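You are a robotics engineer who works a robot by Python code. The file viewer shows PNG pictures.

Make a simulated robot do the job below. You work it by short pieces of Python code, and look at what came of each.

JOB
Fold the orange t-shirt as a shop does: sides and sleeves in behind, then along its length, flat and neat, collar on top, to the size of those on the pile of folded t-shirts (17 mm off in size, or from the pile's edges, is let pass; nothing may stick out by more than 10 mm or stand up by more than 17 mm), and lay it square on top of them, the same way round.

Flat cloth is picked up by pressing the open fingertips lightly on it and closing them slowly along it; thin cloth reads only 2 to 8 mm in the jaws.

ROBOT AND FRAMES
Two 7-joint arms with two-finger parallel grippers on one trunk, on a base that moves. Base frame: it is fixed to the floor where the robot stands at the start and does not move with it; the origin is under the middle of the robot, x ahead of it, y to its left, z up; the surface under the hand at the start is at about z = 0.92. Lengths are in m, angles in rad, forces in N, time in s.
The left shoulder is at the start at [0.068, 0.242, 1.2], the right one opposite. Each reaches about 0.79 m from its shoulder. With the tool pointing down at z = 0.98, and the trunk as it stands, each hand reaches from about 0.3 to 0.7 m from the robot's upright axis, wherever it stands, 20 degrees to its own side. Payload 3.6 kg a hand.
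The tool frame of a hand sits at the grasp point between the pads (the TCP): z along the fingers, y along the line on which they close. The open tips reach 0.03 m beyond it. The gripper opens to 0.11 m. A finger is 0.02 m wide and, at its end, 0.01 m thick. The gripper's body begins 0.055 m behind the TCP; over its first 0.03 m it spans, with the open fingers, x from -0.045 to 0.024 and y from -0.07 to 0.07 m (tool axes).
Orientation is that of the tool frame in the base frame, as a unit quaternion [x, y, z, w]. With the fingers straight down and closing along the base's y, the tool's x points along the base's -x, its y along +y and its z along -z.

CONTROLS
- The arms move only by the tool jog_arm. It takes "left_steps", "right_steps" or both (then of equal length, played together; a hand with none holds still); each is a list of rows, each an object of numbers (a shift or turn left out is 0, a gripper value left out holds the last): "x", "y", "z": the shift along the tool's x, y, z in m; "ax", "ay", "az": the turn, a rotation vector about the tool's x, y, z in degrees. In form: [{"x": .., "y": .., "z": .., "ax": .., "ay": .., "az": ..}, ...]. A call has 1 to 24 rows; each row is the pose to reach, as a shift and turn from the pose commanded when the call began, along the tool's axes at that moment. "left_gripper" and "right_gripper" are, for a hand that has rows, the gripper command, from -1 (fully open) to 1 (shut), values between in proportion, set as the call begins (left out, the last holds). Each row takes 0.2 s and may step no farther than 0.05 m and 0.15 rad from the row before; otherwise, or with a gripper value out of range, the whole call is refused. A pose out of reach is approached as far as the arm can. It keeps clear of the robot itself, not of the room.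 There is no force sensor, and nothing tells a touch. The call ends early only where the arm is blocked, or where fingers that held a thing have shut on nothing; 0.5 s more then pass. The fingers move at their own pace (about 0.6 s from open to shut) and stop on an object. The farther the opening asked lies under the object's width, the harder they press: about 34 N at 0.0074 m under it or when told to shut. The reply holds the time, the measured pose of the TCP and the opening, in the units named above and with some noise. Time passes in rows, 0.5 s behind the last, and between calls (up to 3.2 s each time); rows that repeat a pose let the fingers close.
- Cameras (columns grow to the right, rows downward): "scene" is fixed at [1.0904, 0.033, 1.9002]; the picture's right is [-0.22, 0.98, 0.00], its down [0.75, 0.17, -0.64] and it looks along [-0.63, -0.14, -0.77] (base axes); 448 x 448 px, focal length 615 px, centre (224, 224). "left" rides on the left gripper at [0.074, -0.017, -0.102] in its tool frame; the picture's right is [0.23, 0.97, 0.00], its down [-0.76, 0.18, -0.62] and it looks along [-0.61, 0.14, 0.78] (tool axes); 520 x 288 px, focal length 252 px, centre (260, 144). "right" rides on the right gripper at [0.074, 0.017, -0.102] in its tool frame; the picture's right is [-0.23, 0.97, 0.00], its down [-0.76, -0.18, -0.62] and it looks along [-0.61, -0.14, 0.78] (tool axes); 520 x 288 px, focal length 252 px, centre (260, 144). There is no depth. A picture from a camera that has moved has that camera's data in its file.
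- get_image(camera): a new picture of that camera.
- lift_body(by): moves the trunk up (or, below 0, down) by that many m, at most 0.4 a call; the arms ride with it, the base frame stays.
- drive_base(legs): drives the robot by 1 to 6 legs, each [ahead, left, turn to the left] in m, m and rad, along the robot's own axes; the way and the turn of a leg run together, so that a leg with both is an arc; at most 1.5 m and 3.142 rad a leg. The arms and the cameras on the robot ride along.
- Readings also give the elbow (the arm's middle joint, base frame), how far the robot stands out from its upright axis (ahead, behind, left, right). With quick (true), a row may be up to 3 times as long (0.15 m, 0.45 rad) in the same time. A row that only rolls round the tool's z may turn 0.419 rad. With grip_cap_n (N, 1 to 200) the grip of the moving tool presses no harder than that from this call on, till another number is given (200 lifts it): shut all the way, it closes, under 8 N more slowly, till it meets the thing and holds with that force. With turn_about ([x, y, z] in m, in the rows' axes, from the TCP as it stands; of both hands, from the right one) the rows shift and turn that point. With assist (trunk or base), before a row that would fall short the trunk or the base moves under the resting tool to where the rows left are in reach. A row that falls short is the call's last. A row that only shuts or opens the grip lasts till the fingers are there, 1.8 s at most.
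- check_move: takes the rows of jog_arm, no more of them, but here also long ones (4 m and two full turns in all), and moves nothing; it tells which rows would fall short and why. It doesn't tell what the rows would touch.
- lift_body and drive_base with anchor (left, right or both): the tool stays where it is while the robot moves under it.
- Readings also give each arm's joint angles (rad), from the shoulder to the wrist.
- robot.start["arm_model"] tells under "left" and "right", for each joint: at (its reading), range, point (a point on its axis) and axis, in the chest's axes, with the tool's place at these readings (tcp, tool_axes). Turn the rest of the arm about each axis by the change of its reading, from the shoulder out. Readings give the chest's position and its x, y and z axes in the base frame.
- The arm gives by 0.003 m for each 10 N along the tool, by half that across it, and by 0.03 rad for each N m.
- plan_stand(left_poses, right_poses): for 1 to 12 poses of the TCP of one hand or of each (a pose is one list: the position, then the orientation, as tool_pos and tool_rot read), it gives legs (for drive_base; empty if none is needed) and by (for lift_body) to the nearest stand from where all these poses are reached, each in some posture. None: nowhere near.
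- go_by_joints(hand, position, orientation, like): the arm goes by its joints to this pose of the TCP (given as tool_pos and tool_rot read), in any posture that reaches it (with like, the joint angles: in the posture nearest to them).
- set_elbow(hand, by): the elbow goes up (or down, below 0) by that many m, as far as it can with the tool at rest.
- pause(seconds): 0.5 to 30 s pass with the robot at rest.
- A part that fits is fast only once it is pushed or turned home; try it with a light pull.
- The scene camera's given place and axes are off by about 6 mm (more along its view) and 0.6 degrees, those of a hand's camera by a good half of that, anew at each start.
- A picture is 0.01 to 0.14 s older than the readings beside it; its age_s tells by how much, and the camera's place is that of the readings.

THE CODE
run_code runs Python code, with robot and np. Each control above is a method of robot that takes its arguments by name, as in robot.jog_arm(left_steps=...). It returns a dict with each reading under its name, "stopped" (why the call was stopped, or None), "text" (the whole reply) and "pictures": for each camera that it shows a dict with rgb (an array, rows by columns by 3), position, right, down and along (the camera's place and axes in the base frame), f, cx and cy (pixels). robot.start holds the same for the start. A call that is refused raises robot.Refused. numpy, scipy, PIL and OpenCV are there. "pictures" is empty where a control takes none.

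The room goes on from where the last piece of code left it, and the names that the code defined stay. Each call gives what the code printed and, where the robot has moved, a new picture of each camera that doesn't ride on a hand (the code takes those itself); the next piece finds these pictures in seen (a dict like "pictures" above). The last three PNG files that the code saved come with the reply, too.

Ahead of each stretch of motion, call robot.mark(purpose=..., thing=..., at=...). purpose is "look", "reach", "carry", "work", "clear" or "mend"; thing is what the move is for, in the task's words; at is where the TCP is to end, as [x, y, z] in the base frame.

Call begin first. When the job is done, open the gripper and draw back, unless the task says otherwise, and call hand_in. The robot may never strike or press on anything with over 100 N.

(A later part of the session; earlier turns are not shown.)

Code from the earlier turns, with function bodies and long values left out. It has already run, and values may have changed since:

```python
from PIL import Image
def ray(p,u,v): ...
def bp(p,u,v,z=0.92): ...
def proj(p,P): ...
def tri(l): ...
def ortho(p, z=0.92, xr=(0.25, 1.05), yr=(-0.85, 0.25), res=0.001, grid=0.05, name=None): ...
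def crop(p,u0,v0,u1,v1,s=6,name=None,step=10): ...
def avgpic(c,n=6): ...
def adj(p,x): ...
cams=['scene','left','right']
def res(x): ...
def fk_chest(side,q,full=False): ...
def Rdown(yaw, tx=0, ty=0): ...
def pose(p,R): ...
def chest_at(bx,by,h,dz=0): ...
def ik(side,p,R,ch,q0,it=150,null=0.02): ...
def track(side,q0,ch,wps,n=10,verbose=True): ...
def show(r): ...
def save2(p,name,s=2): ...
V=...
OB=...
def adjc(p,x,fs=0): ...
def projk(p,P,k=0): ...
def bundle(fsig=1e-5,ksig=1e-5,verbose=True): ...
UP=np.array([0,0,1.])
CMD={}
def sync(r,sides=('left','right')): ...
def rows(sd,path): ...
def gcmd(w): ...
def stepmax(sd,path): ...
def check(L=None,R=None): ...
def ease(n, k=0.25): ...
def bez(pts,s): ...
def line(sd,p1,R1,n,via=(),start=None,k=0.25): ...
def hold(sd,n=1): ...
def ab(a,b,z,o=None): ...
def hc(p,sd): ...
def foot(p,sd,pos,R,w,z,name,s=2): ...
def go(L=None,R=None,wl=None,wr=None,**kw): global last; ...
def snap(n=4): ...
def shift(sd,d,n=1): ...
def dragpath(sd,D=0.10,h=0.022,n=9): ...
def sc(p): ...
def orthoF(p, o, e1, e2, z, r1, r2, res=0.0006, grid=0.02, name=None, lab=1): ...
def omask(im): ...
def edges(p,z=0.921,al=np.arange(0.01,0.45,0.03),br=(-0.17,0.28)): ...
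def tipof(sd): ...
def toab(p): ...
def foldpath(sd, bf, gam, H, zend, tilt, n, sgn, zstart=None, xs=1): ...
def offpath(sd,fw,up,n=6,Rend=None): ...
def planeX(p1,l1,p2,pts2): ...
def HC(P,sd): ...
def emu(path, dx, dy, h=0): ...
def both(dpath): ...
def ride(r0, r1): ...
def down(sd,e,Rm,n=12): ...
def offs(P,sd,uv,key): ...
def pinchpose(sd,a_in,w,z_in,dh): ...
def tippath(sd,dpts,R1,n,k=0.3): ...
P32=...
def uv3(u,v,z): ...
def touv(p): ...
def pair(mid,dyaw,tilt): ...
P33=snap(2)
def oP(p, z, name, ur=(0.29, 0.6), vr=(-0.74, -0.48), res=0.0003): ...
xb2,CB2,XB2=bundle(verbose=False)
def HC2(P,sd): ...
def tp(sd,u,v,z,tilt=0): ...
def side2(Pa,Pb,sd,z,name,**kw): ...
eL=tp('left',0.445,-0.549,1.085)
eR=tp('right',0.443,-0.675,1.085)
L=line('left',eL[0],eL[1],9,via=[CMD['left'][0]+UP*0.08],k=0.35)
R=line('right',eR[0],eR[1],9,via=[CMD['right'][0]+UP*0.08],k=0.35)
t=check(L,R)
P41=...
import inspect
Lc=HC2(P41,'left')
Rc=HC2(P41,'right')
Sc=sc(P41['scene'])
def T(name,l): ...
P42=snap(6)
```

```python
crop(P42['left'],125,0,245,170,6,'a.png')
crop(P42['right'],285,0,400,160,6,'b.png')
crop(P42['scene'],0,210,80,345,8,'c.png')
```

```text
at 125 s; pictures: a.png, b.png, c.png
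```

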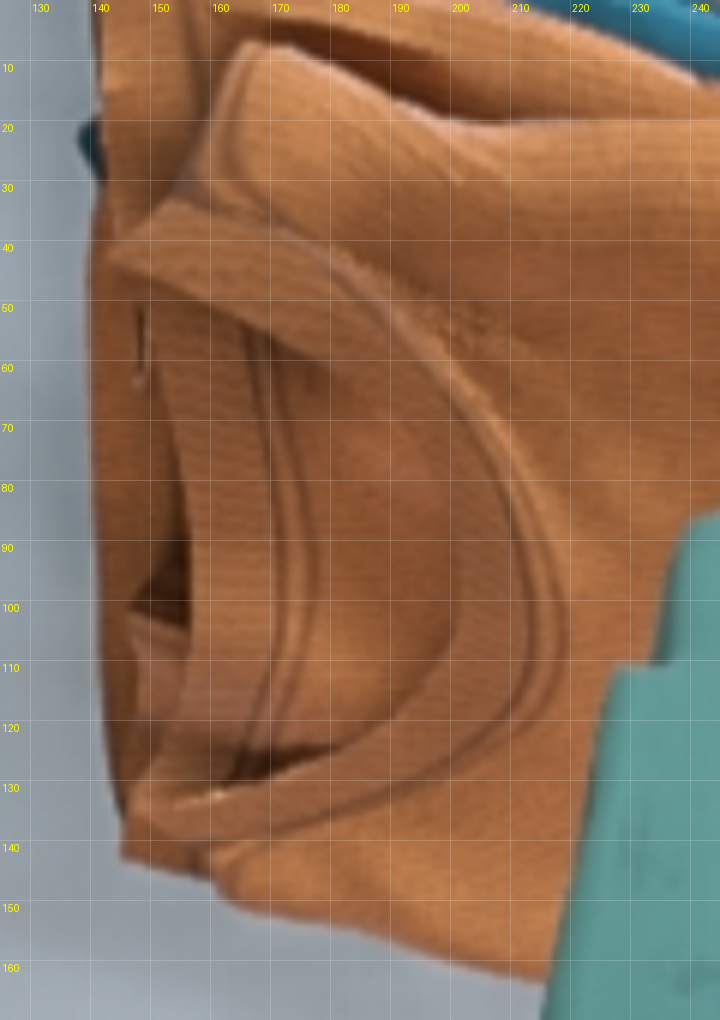

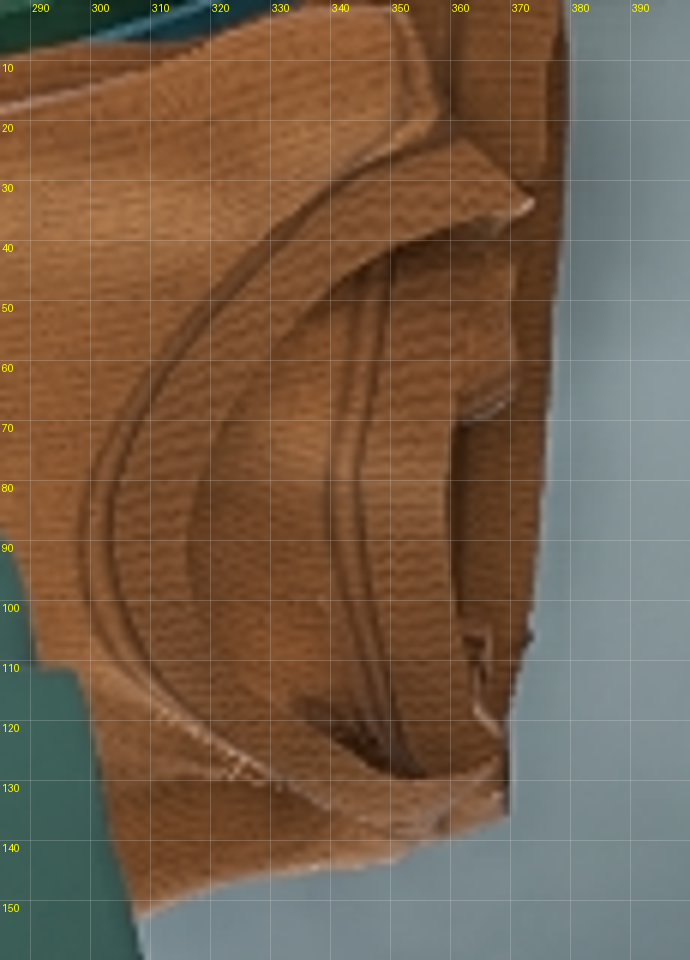

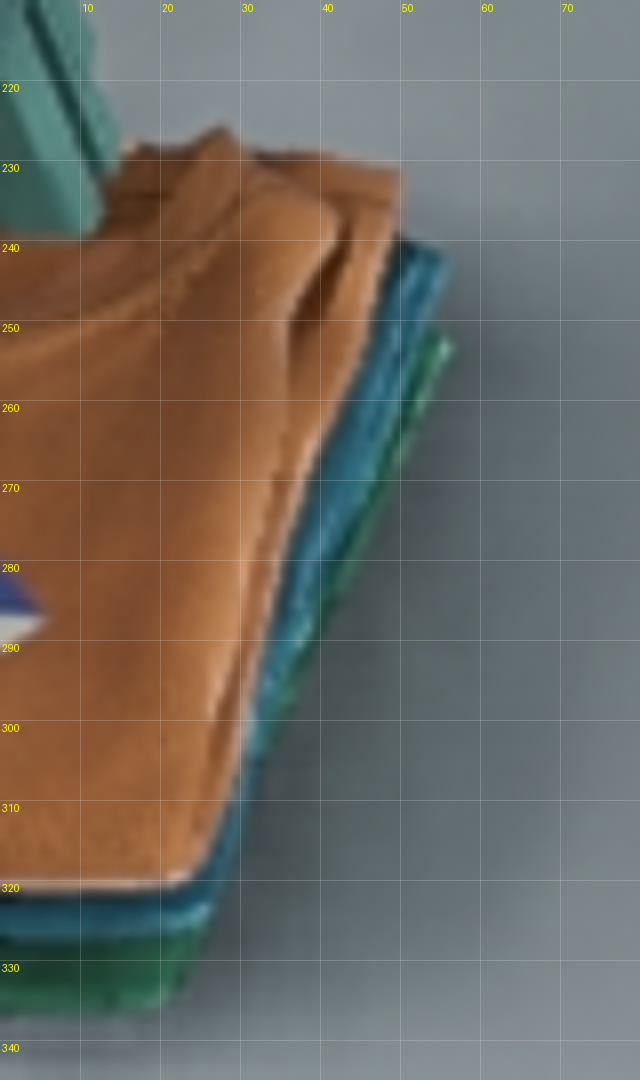

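```python
Lc=HC2(P42,'left'); Rc=HC2(P42,'right'); Sc=sc(P42['scene'])
oP(Lc,0.970,'a.png'); oP(Rc,0.970,'b.png'); oP(Sc,0.970,'c.png')
print(touv(np.array(Lc['position'])),touv(np.array(Rc['position'])),touv(np.array(Sc['position'])))
```

```text
[ 0.42737333 -0.47413674  1.21429384] [ 0.4278838  -0.75129531  1.22299175] [ 1.08320374 -0.1188033   1.90174055]
at 125 s; pictures: a.png, b.png, c.png
```

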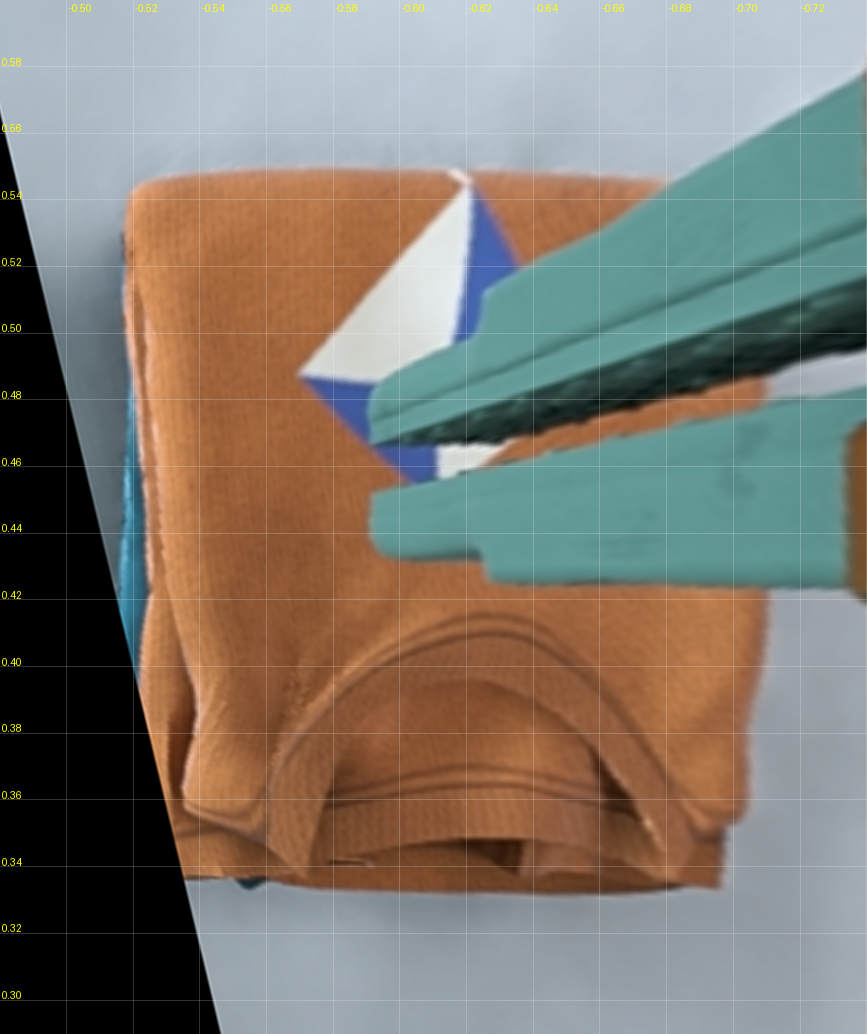

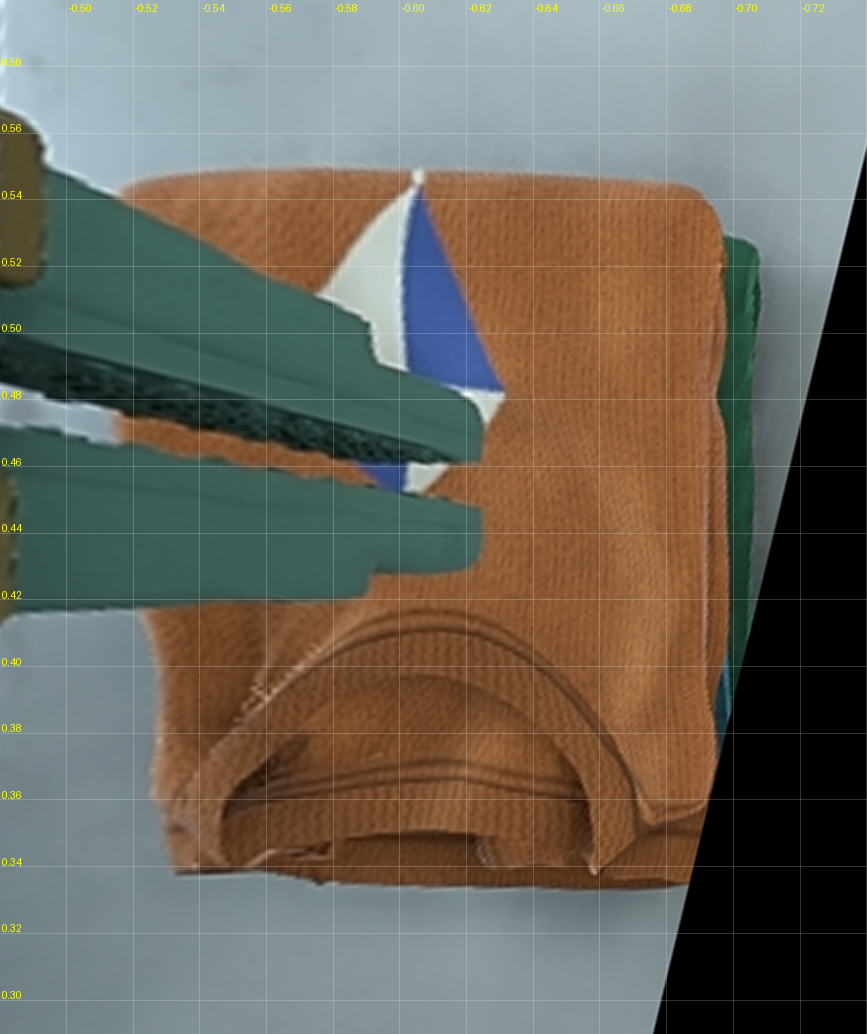

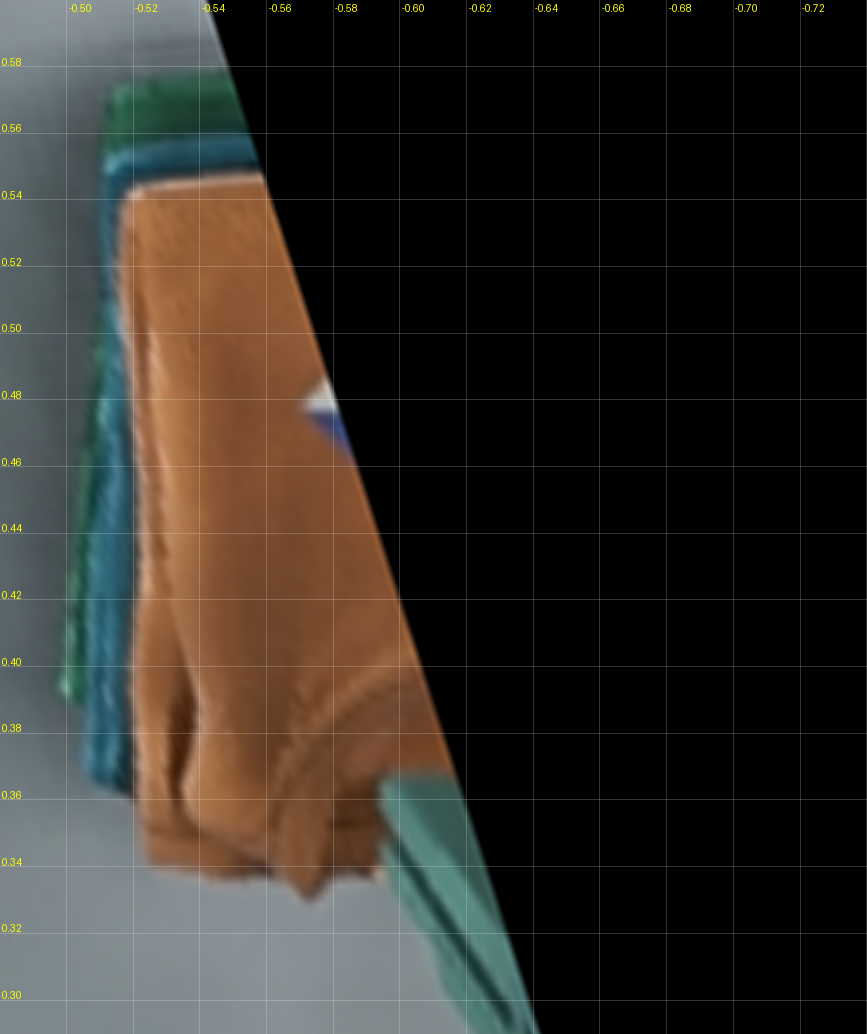

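```python
pl,Rl=tp('left',0.378,-0.550,0.9665); pr,Rr=tp('right',0.377,-0.677,0.9665)
n=9
Lp=line('left',pl,Rl,n,via=(pl+UP*0.085,pl+UP*0.04))
Rp=line('right',pr,Rr,n,via=(pr+UP*0.085,pr+UP*0.04))
for a in Lp: print(touv(a[0]-UP*0.03).round(4))
t=check(Lp,Rp); print(t[:300])
if 'every row' in t:
    robot.mark(purpose='reach',thing='shoulders of the orange t-shirt',at=[float(x) for x in pl])
    r=go(Lp,Rp)
    P43=snap(3)
```

```text
[ 0.4386 -0.5491  1.0829]
[ 0.4218 -0.5493  1.0725]
[ 0.4032 -0.5496  1.056 ]
[ 0.3907 -0.5498  1.0385]
[ 0.3832 -0.5499  1.0203]
[ 0.3794 -0.55    1.0019]
[ 0.3782 -0.55    0.9838]
[ 0.378  -0.55    0.9717]
[ 0.378  -0.55    0.9678]
L step [0.025 0.   ]
R step [0.025 0.   ]
every row is in reach
every row is in reach
t 127.3 | l [0.4481, -0.4923, 0.9997] err(mm) [-1.   1.3  1.9] rot [-0.2 -0.   0.1] w 0.0059 | r [0.4634, -0.6178, 0.9975] err(mm) [-2.   1.8  2. ] rot [ 0.1 -0.2  0.1] w 0.0055
at 128 s; pictures: scene, a.png, b.png, c.png
```

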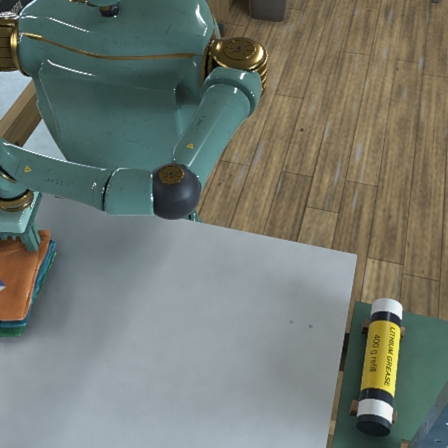

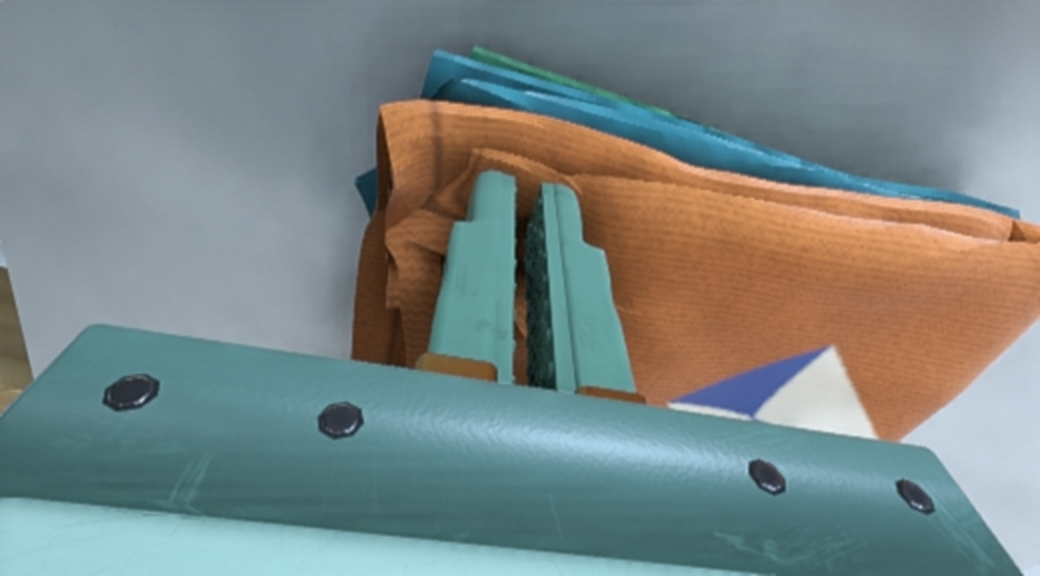

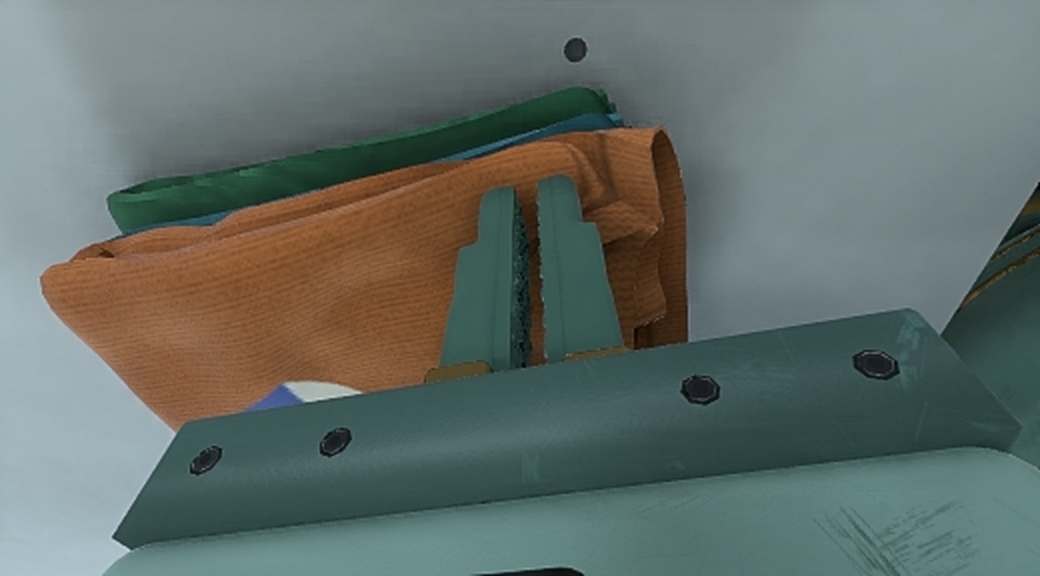

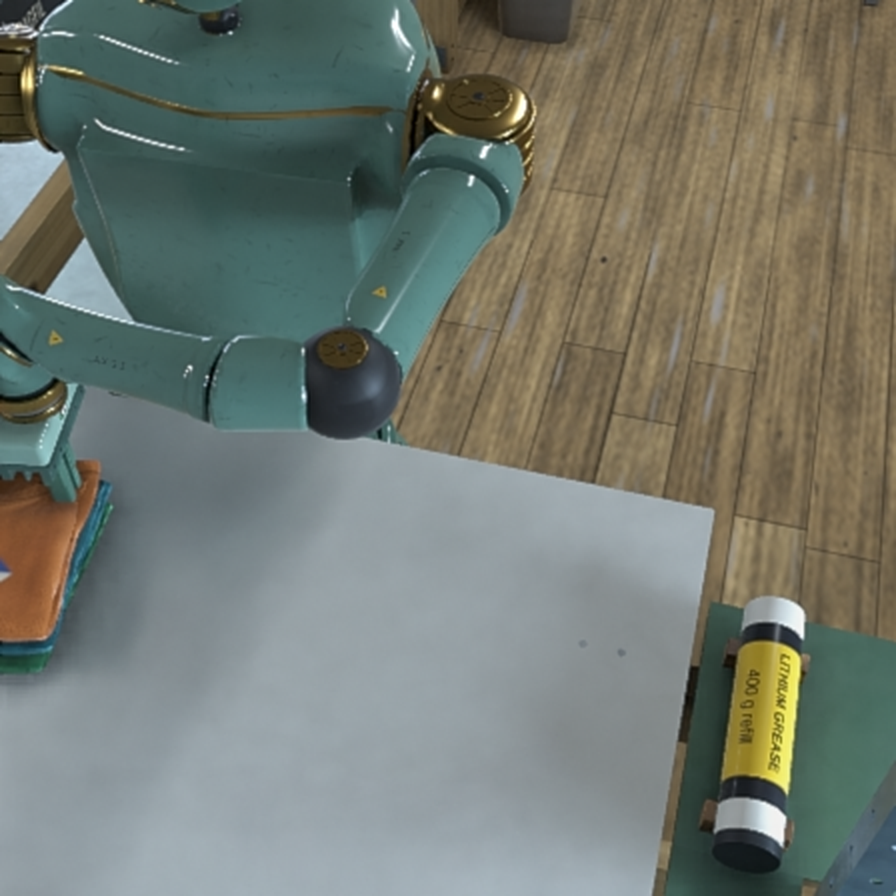

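```python
pl,Rl=tp('left',0.3635,-0.541,0.966); pr,Rr=tp('right',0.3635,-0.682,0.966)
n=6
Lp=line('left',pl,Rl,n); Rp=line('right',pr,Rr,n)
t=check(Lp,Rp); print(t[:300])
if 'every row' in t:
    robot.mark(purpose='work',thing='collar end of the orange t-shirt',at=[float(x) for x in pl])
    r=go(Lp,Rp)
    P44=snap(4)
```

```text
L step [0.004 0.   ]
R step [0.003 0.   ]
every row is in reach
every row is in reach
t 129.3 | l [0.4339, -0.4857, 0.9992] err(mm) [0.3 1.  1.9] rot [-0.3 -0.2  0.1] w 0.0059 | r [0.4512, -0.624, 0.9973] err(mm) [-1.5  2.4  2.3] rot [ 0.3 -0.4  0.1] w 0.0055
at 129 s; pictures: scene, a.png, b.png, c.png
```

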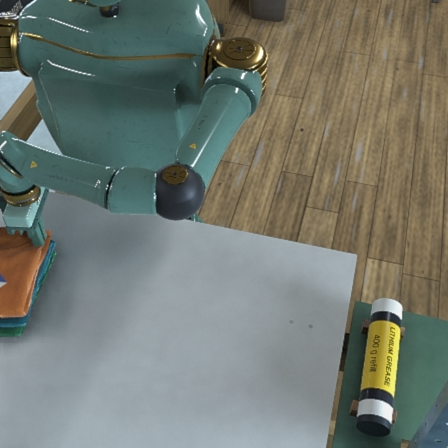

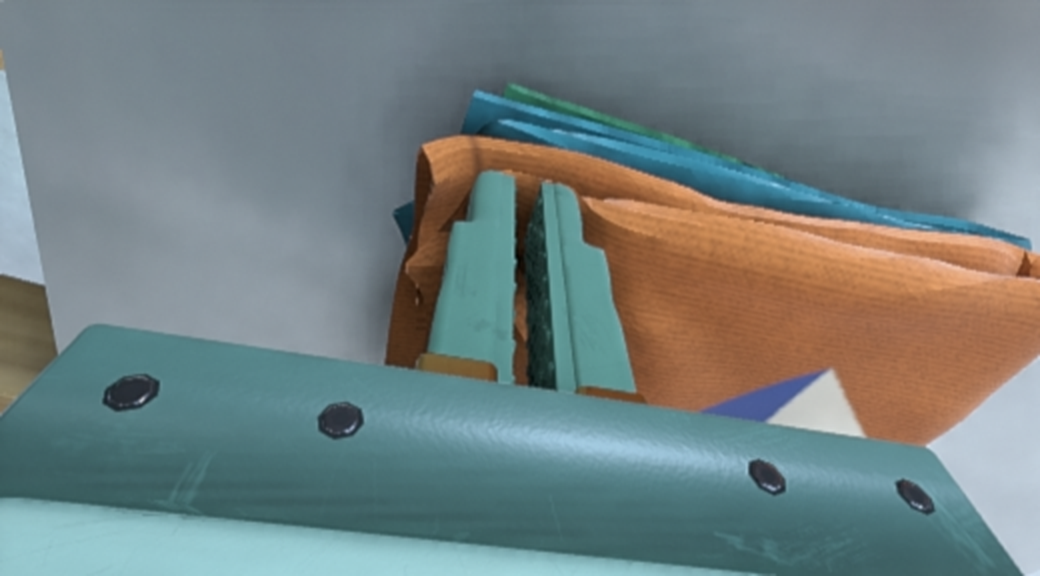

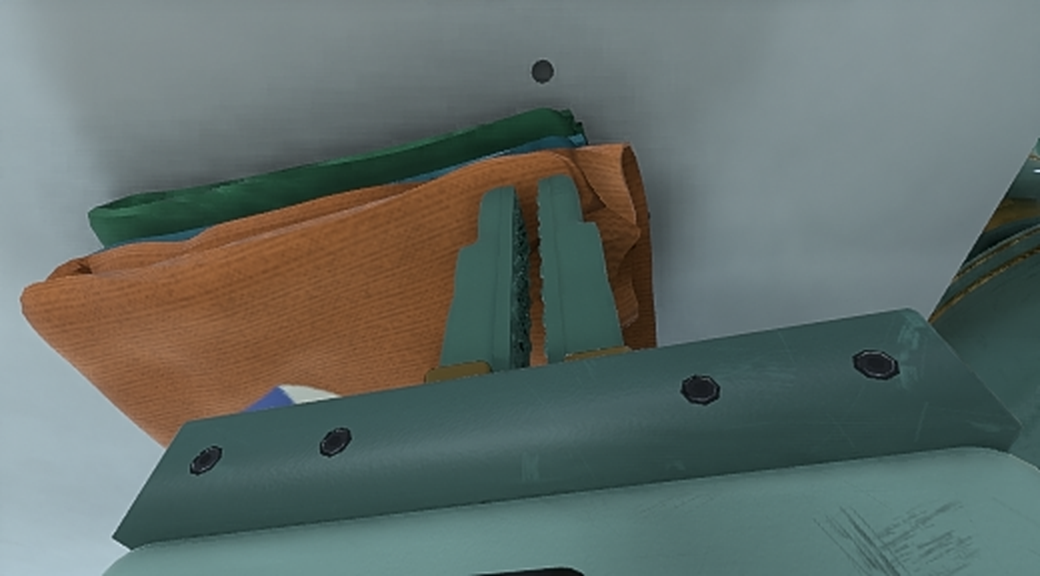

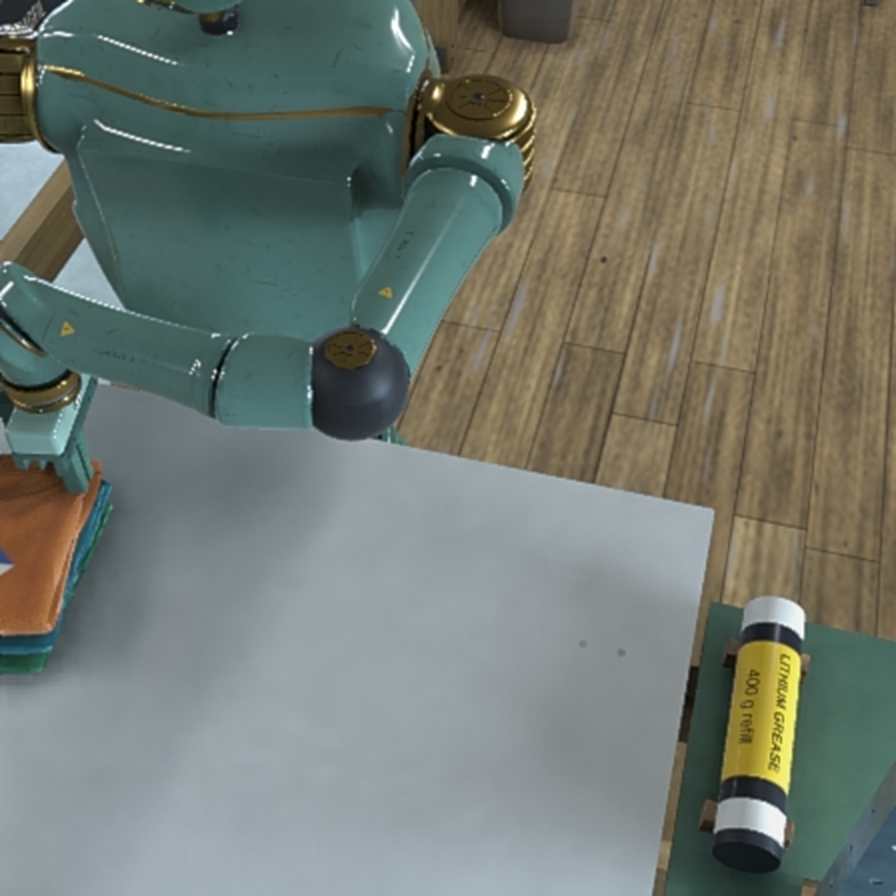

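```python
Lc=HC2(P44,'left'); Rc=HC2(P44,'right'); Sc=sc(P44['scene'])
oP(Lc,0.970,'a.png'); oP(Rc,0.970,'b.png'); oP(Sc,0.970,'c.png')
```

```text
at 129 s; pictures: a.png, b.png, c.png
```

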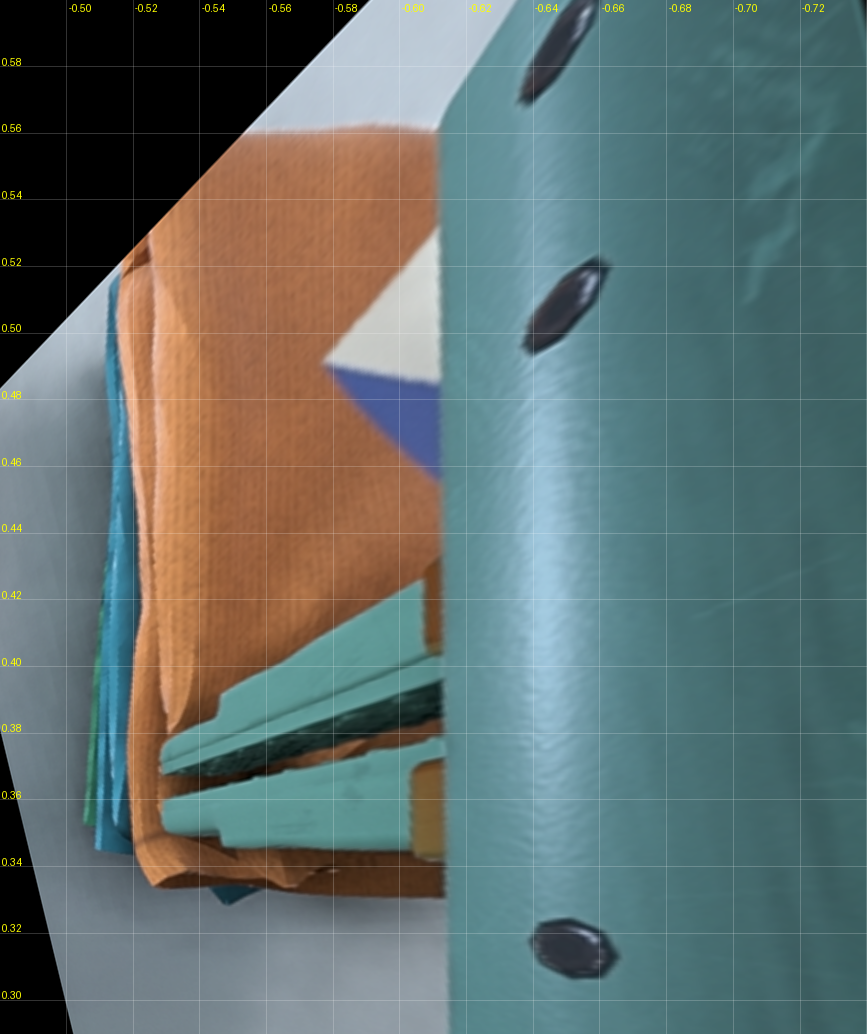

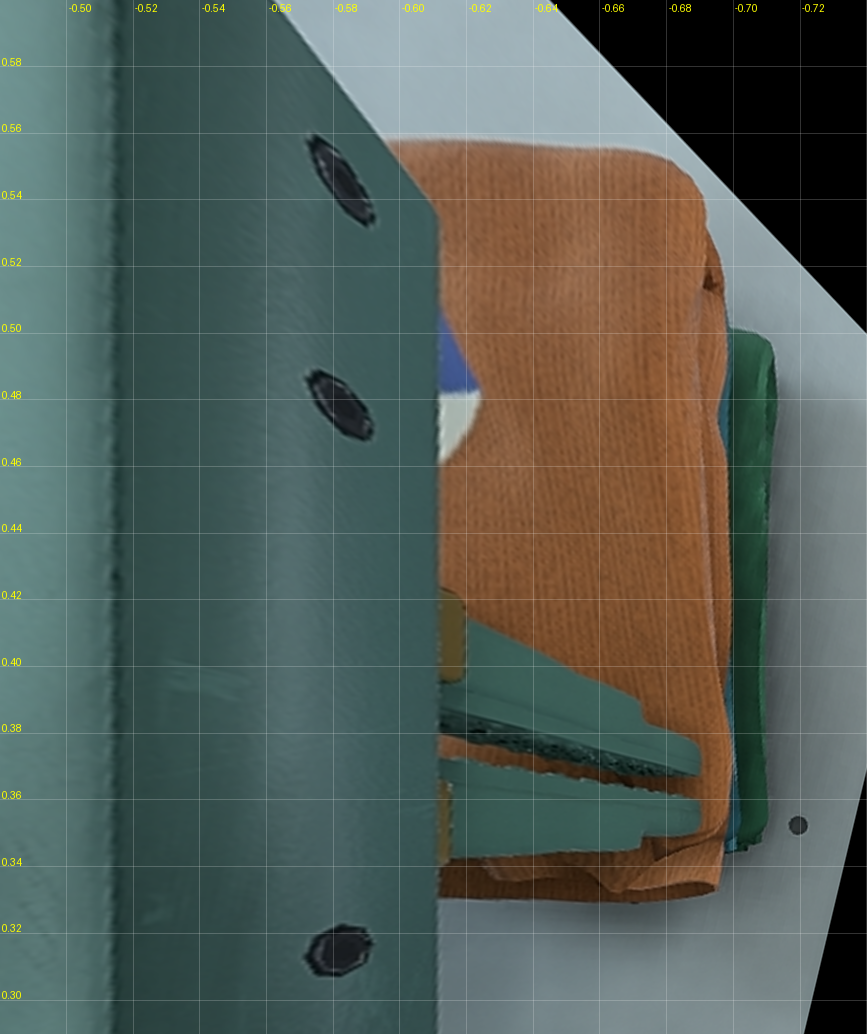

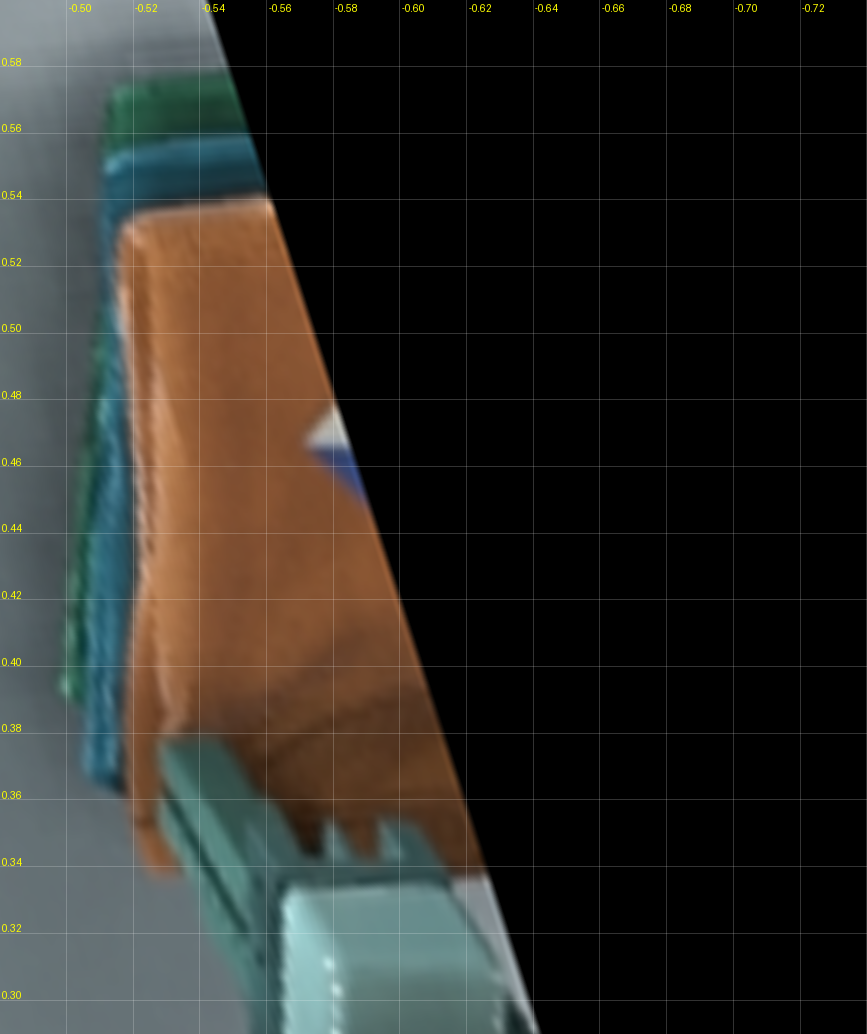

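```python
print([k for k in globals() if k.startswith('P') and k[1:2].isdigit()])
for k,v in V.items(): print(k, v[1:] if len(v)>2 else v, touv(np.array(v[0]['position'])) if isinstance(v[0],dict) else type(v[0]))
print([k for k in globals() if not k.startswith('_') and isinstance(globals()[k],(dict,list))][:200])
```

```text
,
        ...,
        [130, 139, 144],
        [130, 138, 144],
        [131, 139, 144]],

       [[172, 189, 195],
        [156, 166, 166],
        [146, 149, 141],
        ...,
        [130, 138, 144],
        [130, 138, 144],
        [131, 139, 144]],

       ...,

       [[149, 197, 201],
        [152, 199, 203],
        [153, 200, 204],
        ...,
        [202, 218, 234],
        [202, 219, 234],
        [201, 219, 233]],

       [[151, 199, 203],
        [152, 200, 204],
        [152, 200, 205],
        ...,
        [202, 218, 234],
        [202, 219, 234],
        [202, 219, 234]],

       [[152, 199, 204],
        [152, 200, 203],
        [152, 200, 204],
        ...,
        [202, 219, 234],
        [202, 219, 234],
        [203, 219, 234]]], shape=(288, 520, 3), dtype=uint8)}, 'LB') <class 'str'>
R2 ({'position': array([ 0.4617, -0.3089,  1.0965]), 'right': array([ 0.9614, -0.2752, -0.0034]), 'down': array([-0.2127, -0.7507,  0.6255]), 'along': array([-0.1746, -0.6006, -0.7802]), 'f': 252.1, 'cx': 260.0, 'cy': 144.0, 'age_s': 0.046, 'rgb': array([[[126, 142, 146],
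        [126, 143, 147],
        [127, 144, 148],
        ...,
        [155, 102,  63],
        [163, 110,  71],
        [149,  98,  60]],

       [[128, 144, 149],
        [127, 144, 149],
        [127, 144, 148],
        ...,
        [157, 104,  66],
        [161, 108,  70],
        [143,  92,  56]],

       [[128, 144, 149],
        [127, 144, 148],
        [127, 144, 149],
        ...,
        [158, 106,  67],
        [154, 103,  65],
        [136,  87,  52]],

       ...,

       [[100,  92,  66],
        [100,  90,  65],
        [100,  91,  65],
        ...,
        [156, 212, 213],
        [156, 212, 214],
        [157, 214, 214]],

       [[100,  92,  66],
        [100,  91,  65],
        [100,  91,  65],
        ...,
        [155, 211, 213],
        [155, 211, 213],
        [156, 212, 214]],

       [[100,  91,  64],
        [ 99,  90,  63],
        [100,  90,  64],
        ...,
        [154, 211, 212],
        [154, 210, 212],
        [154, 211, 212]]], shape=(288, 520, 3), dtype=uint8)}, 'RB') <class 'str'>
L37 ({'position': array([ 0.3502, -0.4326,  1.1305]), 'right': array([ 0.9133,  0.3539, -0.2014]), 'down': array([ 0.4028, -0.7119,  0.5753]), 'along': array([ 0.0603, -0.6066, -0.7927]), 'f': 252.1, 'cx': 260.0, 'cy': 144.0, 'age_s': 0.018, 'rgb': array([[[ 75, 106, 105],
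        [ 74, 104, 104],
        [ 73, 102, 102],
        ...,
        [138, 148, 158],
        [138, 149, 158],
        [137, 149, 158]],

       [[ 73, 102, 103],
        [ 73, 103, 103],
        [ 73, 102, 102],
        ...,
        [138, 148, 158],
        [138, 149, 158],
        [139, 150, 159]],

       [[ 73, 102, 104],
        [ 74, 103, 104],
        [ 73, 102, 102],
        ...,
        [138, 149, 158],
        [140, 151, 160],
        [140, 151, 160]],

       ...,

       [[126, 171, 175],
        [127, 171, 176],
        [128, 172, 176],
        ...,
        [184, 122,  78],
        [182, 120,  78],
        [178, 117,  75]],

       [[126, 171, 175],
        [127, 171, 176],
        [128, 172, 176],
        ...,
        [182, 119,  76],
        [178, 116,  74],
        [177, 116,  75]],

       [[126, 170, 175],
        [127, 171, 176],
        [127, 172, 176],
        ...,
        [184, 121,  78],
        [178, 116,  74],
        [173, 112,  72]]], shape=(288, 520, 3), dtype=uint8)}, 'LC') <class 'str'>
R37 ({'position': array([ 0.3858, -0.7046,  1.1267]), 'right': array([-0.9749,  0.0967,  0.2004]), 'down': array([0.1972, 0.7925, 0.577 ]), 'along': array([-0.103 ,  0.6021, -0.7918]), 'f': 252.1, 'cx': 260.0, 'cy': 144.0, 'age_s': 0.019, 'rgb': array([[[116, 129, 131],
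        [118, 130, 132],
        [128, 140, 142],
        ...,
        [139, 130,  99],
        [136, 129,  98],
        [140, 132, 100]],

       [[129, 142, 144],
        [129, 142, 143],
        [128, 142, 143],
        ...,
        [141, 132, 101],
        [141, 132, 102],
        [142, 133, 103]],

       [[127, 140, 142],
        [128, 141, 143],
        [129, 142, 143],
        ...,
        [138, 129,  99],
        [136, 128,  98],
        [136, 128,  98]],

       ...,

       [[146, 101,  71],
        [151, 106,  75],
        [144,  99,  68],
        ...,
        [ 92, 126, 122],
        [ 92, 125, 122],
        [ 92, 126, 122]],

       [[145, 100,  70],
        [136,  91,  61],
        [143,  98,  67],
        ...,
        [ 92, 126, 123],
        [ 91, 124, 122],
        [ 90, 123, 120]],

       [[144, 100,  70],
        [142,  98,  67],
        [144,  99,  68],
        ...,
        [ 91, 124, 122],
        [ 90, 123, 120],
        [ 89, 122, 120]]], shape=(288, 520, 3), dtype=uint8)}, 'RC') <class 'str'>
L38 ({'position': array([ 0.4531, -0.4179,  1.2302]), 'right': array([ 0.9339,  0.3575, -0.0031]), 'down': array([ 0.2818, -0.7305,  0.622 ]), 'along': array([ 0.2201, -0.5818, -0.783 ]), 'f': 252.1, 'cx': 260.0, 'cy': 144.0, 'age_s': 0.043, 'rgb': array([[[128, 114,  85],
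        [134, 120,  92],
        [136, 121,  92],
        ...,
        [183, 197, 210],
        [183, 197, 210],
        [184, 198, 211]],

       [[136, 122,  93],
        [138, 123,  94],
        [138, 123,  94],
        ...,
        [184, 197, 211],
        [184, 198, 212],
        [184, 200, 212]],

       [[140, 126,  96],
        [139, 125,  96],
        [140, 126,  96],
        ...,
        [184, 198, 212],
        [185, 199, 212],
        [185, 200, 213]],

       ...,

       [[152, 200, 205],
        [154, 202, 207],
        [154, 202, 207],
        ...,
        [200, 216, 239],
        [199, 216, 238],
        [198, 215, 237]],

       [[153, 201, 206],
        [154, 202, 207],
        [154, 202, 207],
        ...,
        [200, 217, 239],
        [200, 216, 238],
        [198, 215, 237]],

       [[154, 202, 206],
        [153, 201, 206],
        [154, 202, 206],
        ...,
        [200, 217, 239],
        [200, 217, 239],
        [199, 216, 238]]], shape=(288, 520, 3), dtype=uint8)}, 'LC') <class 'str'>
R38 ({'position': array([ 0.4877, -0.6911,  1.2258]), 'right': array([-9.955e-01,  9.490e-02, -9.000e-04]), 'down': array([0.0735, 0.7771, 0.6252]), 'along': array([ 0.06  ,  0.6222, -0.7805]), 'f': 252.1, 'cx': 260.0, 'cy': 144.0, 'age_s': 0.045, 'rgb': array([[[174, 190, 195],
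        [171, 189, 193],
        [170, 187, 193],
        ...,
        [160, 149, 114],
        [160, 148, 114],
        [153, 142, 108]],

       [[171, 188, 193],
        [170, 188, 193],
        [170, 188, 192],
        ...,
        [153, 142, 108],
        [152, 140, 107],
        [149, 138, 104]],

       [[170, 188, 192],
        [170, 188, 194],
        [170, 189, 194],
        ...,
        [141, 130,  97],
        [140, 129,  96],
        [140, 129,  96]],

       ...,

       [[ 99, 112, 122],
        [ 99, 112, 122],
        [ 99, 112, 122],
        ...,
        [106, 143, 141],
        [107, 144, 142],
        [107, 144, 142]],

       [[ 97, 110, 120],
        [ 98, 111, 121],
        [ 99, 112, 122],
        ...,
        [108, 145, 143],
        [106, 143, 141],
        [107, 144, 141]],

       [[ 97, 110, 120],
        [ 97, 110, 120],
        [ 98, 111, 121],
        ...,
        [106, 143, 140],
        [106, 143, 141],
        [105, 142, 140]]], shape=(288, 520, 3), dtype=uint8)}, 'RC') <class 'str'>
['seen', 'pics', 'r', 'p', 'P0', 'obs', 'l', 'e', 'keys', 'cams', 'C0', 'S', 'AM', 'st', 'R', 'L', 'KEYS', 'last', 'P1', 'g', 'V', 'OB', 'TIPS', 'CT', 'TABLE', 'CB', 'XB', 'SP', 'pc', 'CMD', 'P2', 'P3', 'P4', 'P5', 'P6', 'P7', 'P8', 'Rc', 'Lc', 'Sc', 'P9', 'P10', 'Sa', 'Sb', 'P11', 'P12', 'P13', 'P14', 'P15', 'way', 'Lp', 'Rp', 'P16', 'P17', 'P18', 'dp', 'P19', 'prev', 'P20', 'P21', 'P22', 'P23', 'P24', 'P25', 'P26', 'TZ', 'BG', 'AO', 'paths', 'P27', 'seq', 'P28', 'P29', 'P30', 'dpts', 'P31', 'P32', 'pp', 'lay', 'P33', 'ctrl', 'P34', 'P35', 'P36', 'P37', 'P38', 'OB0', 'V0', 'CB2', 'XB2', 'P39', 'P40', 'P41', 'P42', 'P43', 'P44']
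at 129 s; pictures: none, as the robot has not moved
```

```python
for k,v in V.items(): print(k, v[0], v[2], touv(np.array(v[1]['position'])).round(3))
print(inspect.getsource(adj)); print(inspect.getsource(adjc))
for k in ['P0','P1','P2','P3','P4','P5','P31','P32','P33','P34','P35','P36','P37']:
    P=globals()[k]
    print(k,{c:(touv(np.array(P[c]['position'])).round(3).tolist()) for c in P if c in('left','right')})
print(type(OB), len(OB))
try:
    for k,v in OB.items(): print(k,v)
except Exception as e: print(OB)
```

```text
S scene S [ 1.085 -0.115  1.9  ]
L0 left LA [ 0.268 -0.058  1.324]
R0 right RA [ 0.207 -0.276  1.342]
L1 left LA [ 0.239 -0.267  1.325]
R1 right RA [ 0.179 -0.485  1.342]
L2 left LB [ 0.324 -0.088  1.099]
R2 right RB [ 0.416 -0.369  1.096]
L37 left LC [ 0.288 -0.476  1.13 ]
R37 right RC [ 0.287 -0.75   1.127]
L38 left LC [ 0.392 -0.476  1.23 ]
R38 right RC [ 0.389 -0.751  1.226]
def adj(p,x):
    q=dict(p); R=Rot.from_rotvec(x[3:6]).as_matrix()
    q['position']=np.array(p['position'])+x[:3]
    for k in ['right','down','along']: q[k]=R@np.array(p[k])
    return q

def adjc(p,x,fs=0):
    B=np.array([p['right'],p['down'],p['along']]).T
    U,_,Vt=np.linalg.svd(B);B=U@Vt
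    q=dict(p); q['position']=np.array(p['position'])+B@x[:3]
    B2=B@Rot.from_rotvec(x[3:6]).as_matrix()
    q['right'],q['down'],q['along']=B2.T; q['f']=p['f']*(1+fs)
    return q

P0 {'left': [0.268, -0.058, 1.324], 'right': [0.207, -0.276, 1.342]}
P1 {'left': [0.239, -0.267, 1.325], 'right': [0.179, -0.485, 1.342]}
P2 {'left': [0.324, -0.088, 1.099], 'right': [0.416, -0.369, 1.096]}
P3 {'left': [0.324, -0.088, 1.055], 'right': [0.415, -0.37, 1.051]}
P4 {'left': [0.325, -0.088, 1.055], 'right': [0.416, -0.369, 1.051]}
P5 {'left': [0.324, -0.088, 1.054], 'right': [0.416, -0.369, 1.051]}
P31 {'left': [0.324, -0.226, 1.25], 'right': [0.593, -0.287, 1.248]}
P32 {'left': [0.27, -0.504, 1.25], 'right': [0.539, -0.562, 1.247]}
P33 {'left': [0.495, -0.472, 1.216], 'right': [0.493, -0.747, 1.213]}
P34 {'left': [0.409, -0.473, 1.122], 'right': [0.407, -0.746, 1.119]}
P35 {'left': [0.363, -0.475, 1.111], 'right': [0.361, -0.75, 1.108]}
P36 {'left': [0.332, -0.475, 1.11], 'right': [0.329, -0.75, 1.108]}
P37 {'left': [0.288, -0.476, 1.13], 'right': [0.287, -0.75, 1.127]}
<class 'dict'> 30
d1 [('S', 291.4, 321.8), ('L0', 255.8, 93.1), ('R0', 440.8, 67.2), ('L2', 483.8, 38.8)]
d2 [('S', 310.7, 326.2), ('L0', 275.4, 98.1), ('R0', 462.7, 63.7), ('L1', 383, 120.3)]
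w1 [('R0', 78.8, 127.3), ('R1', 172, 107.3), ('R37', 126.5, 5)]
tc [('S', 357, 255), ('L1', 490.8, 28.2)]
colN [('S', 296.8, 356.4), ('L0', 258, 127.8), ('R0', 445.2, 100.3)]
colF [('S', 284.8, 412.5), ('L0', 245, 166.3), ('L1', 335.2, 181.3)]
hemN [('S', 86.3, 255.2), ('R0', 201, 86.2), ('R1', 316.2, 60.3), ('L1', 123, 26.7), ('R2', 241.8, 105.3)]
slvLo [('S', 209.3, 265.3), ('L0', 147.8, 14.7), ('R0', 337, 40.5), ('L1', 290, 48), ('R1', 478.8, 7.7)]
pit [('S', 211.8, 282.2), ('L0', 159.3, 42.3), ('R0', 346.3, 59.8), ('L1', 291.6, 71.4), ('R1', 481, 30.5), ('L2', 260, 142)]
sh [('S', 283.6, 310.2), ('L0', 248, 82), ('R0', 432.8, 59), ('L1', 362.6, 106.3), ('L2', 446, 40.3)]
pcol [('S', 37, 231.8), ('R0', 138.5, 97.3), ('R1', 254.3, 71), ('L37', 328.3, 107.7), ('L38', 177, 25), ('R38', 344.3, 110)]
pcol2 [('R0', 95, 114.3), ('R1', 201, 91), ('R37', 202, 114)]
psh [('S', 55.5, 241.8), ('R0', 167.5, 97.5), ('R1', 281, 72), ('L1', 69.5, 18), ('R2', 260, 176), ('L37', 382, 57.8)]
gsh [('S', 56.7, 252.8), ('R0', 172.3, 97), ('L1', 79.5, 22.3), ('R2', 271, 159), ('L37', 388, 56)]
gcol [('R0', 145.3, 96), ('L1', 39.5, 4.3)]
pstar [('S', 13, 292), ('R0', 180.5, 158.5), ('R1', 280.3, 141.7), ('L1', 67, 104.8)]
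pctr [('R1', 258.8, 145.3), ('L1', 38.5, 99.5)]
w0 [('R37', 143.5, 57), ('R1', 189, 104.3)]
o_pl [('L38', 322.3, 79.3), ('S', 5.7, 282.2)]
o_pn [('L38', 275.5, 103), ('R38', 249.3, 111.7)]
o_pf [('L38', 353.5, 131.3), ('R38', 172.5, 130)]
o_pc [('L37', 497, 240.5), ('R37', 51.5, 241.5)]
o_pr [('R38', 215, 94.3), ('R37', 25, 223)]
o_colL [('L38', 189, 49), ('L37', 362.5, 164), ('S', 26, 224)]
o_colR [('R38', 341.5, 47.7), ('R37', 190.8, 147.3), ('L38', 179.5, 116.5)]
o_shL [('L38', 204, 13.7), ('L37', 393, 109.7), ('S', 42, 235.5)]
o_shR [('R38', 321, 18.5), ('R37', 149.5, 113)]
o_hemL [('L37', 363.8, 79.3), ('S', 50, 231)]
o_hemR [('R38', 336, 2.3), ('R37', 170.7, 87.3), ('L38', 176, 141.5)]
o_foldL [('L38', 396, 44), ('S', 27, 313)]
at 129 s; pictures: none, as the robot has not moved
```

```python
groups=sorted(set(v[2] for v in V.values())-{'S'})
def HCg(p,sd,g):
    j=groups.index(g); i=cams.index(sd)
    return adj(adjc(p,xb2[6*i:6*i+6]),xb2[26+6*j:32+6*j])
R1c=HCg(V['R1'][1],'right','RA'); 
oP(R1c,0.947,'a.png')
I1=Image.fromarray(P33['left']['rgb']); I2=Image.fromarray(P33['right']['rgb']); I3=Image.fromarray(P32['left']['rgb']); I4=Image.fromarray(P32['right']['rgb'])
W=Image.new('RGB',(1040,576)); W.paste(I1,(0,0)); W.paste(I2,(520,0)); W.paste(I3,(0,288)); W.paste(I4,(520,288)); W.save('b.png')
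oP(HC2(P33,'right'),0.947,'c.png')
```

```text
at 129 s; pictures: a.png, b.png, c.png
```

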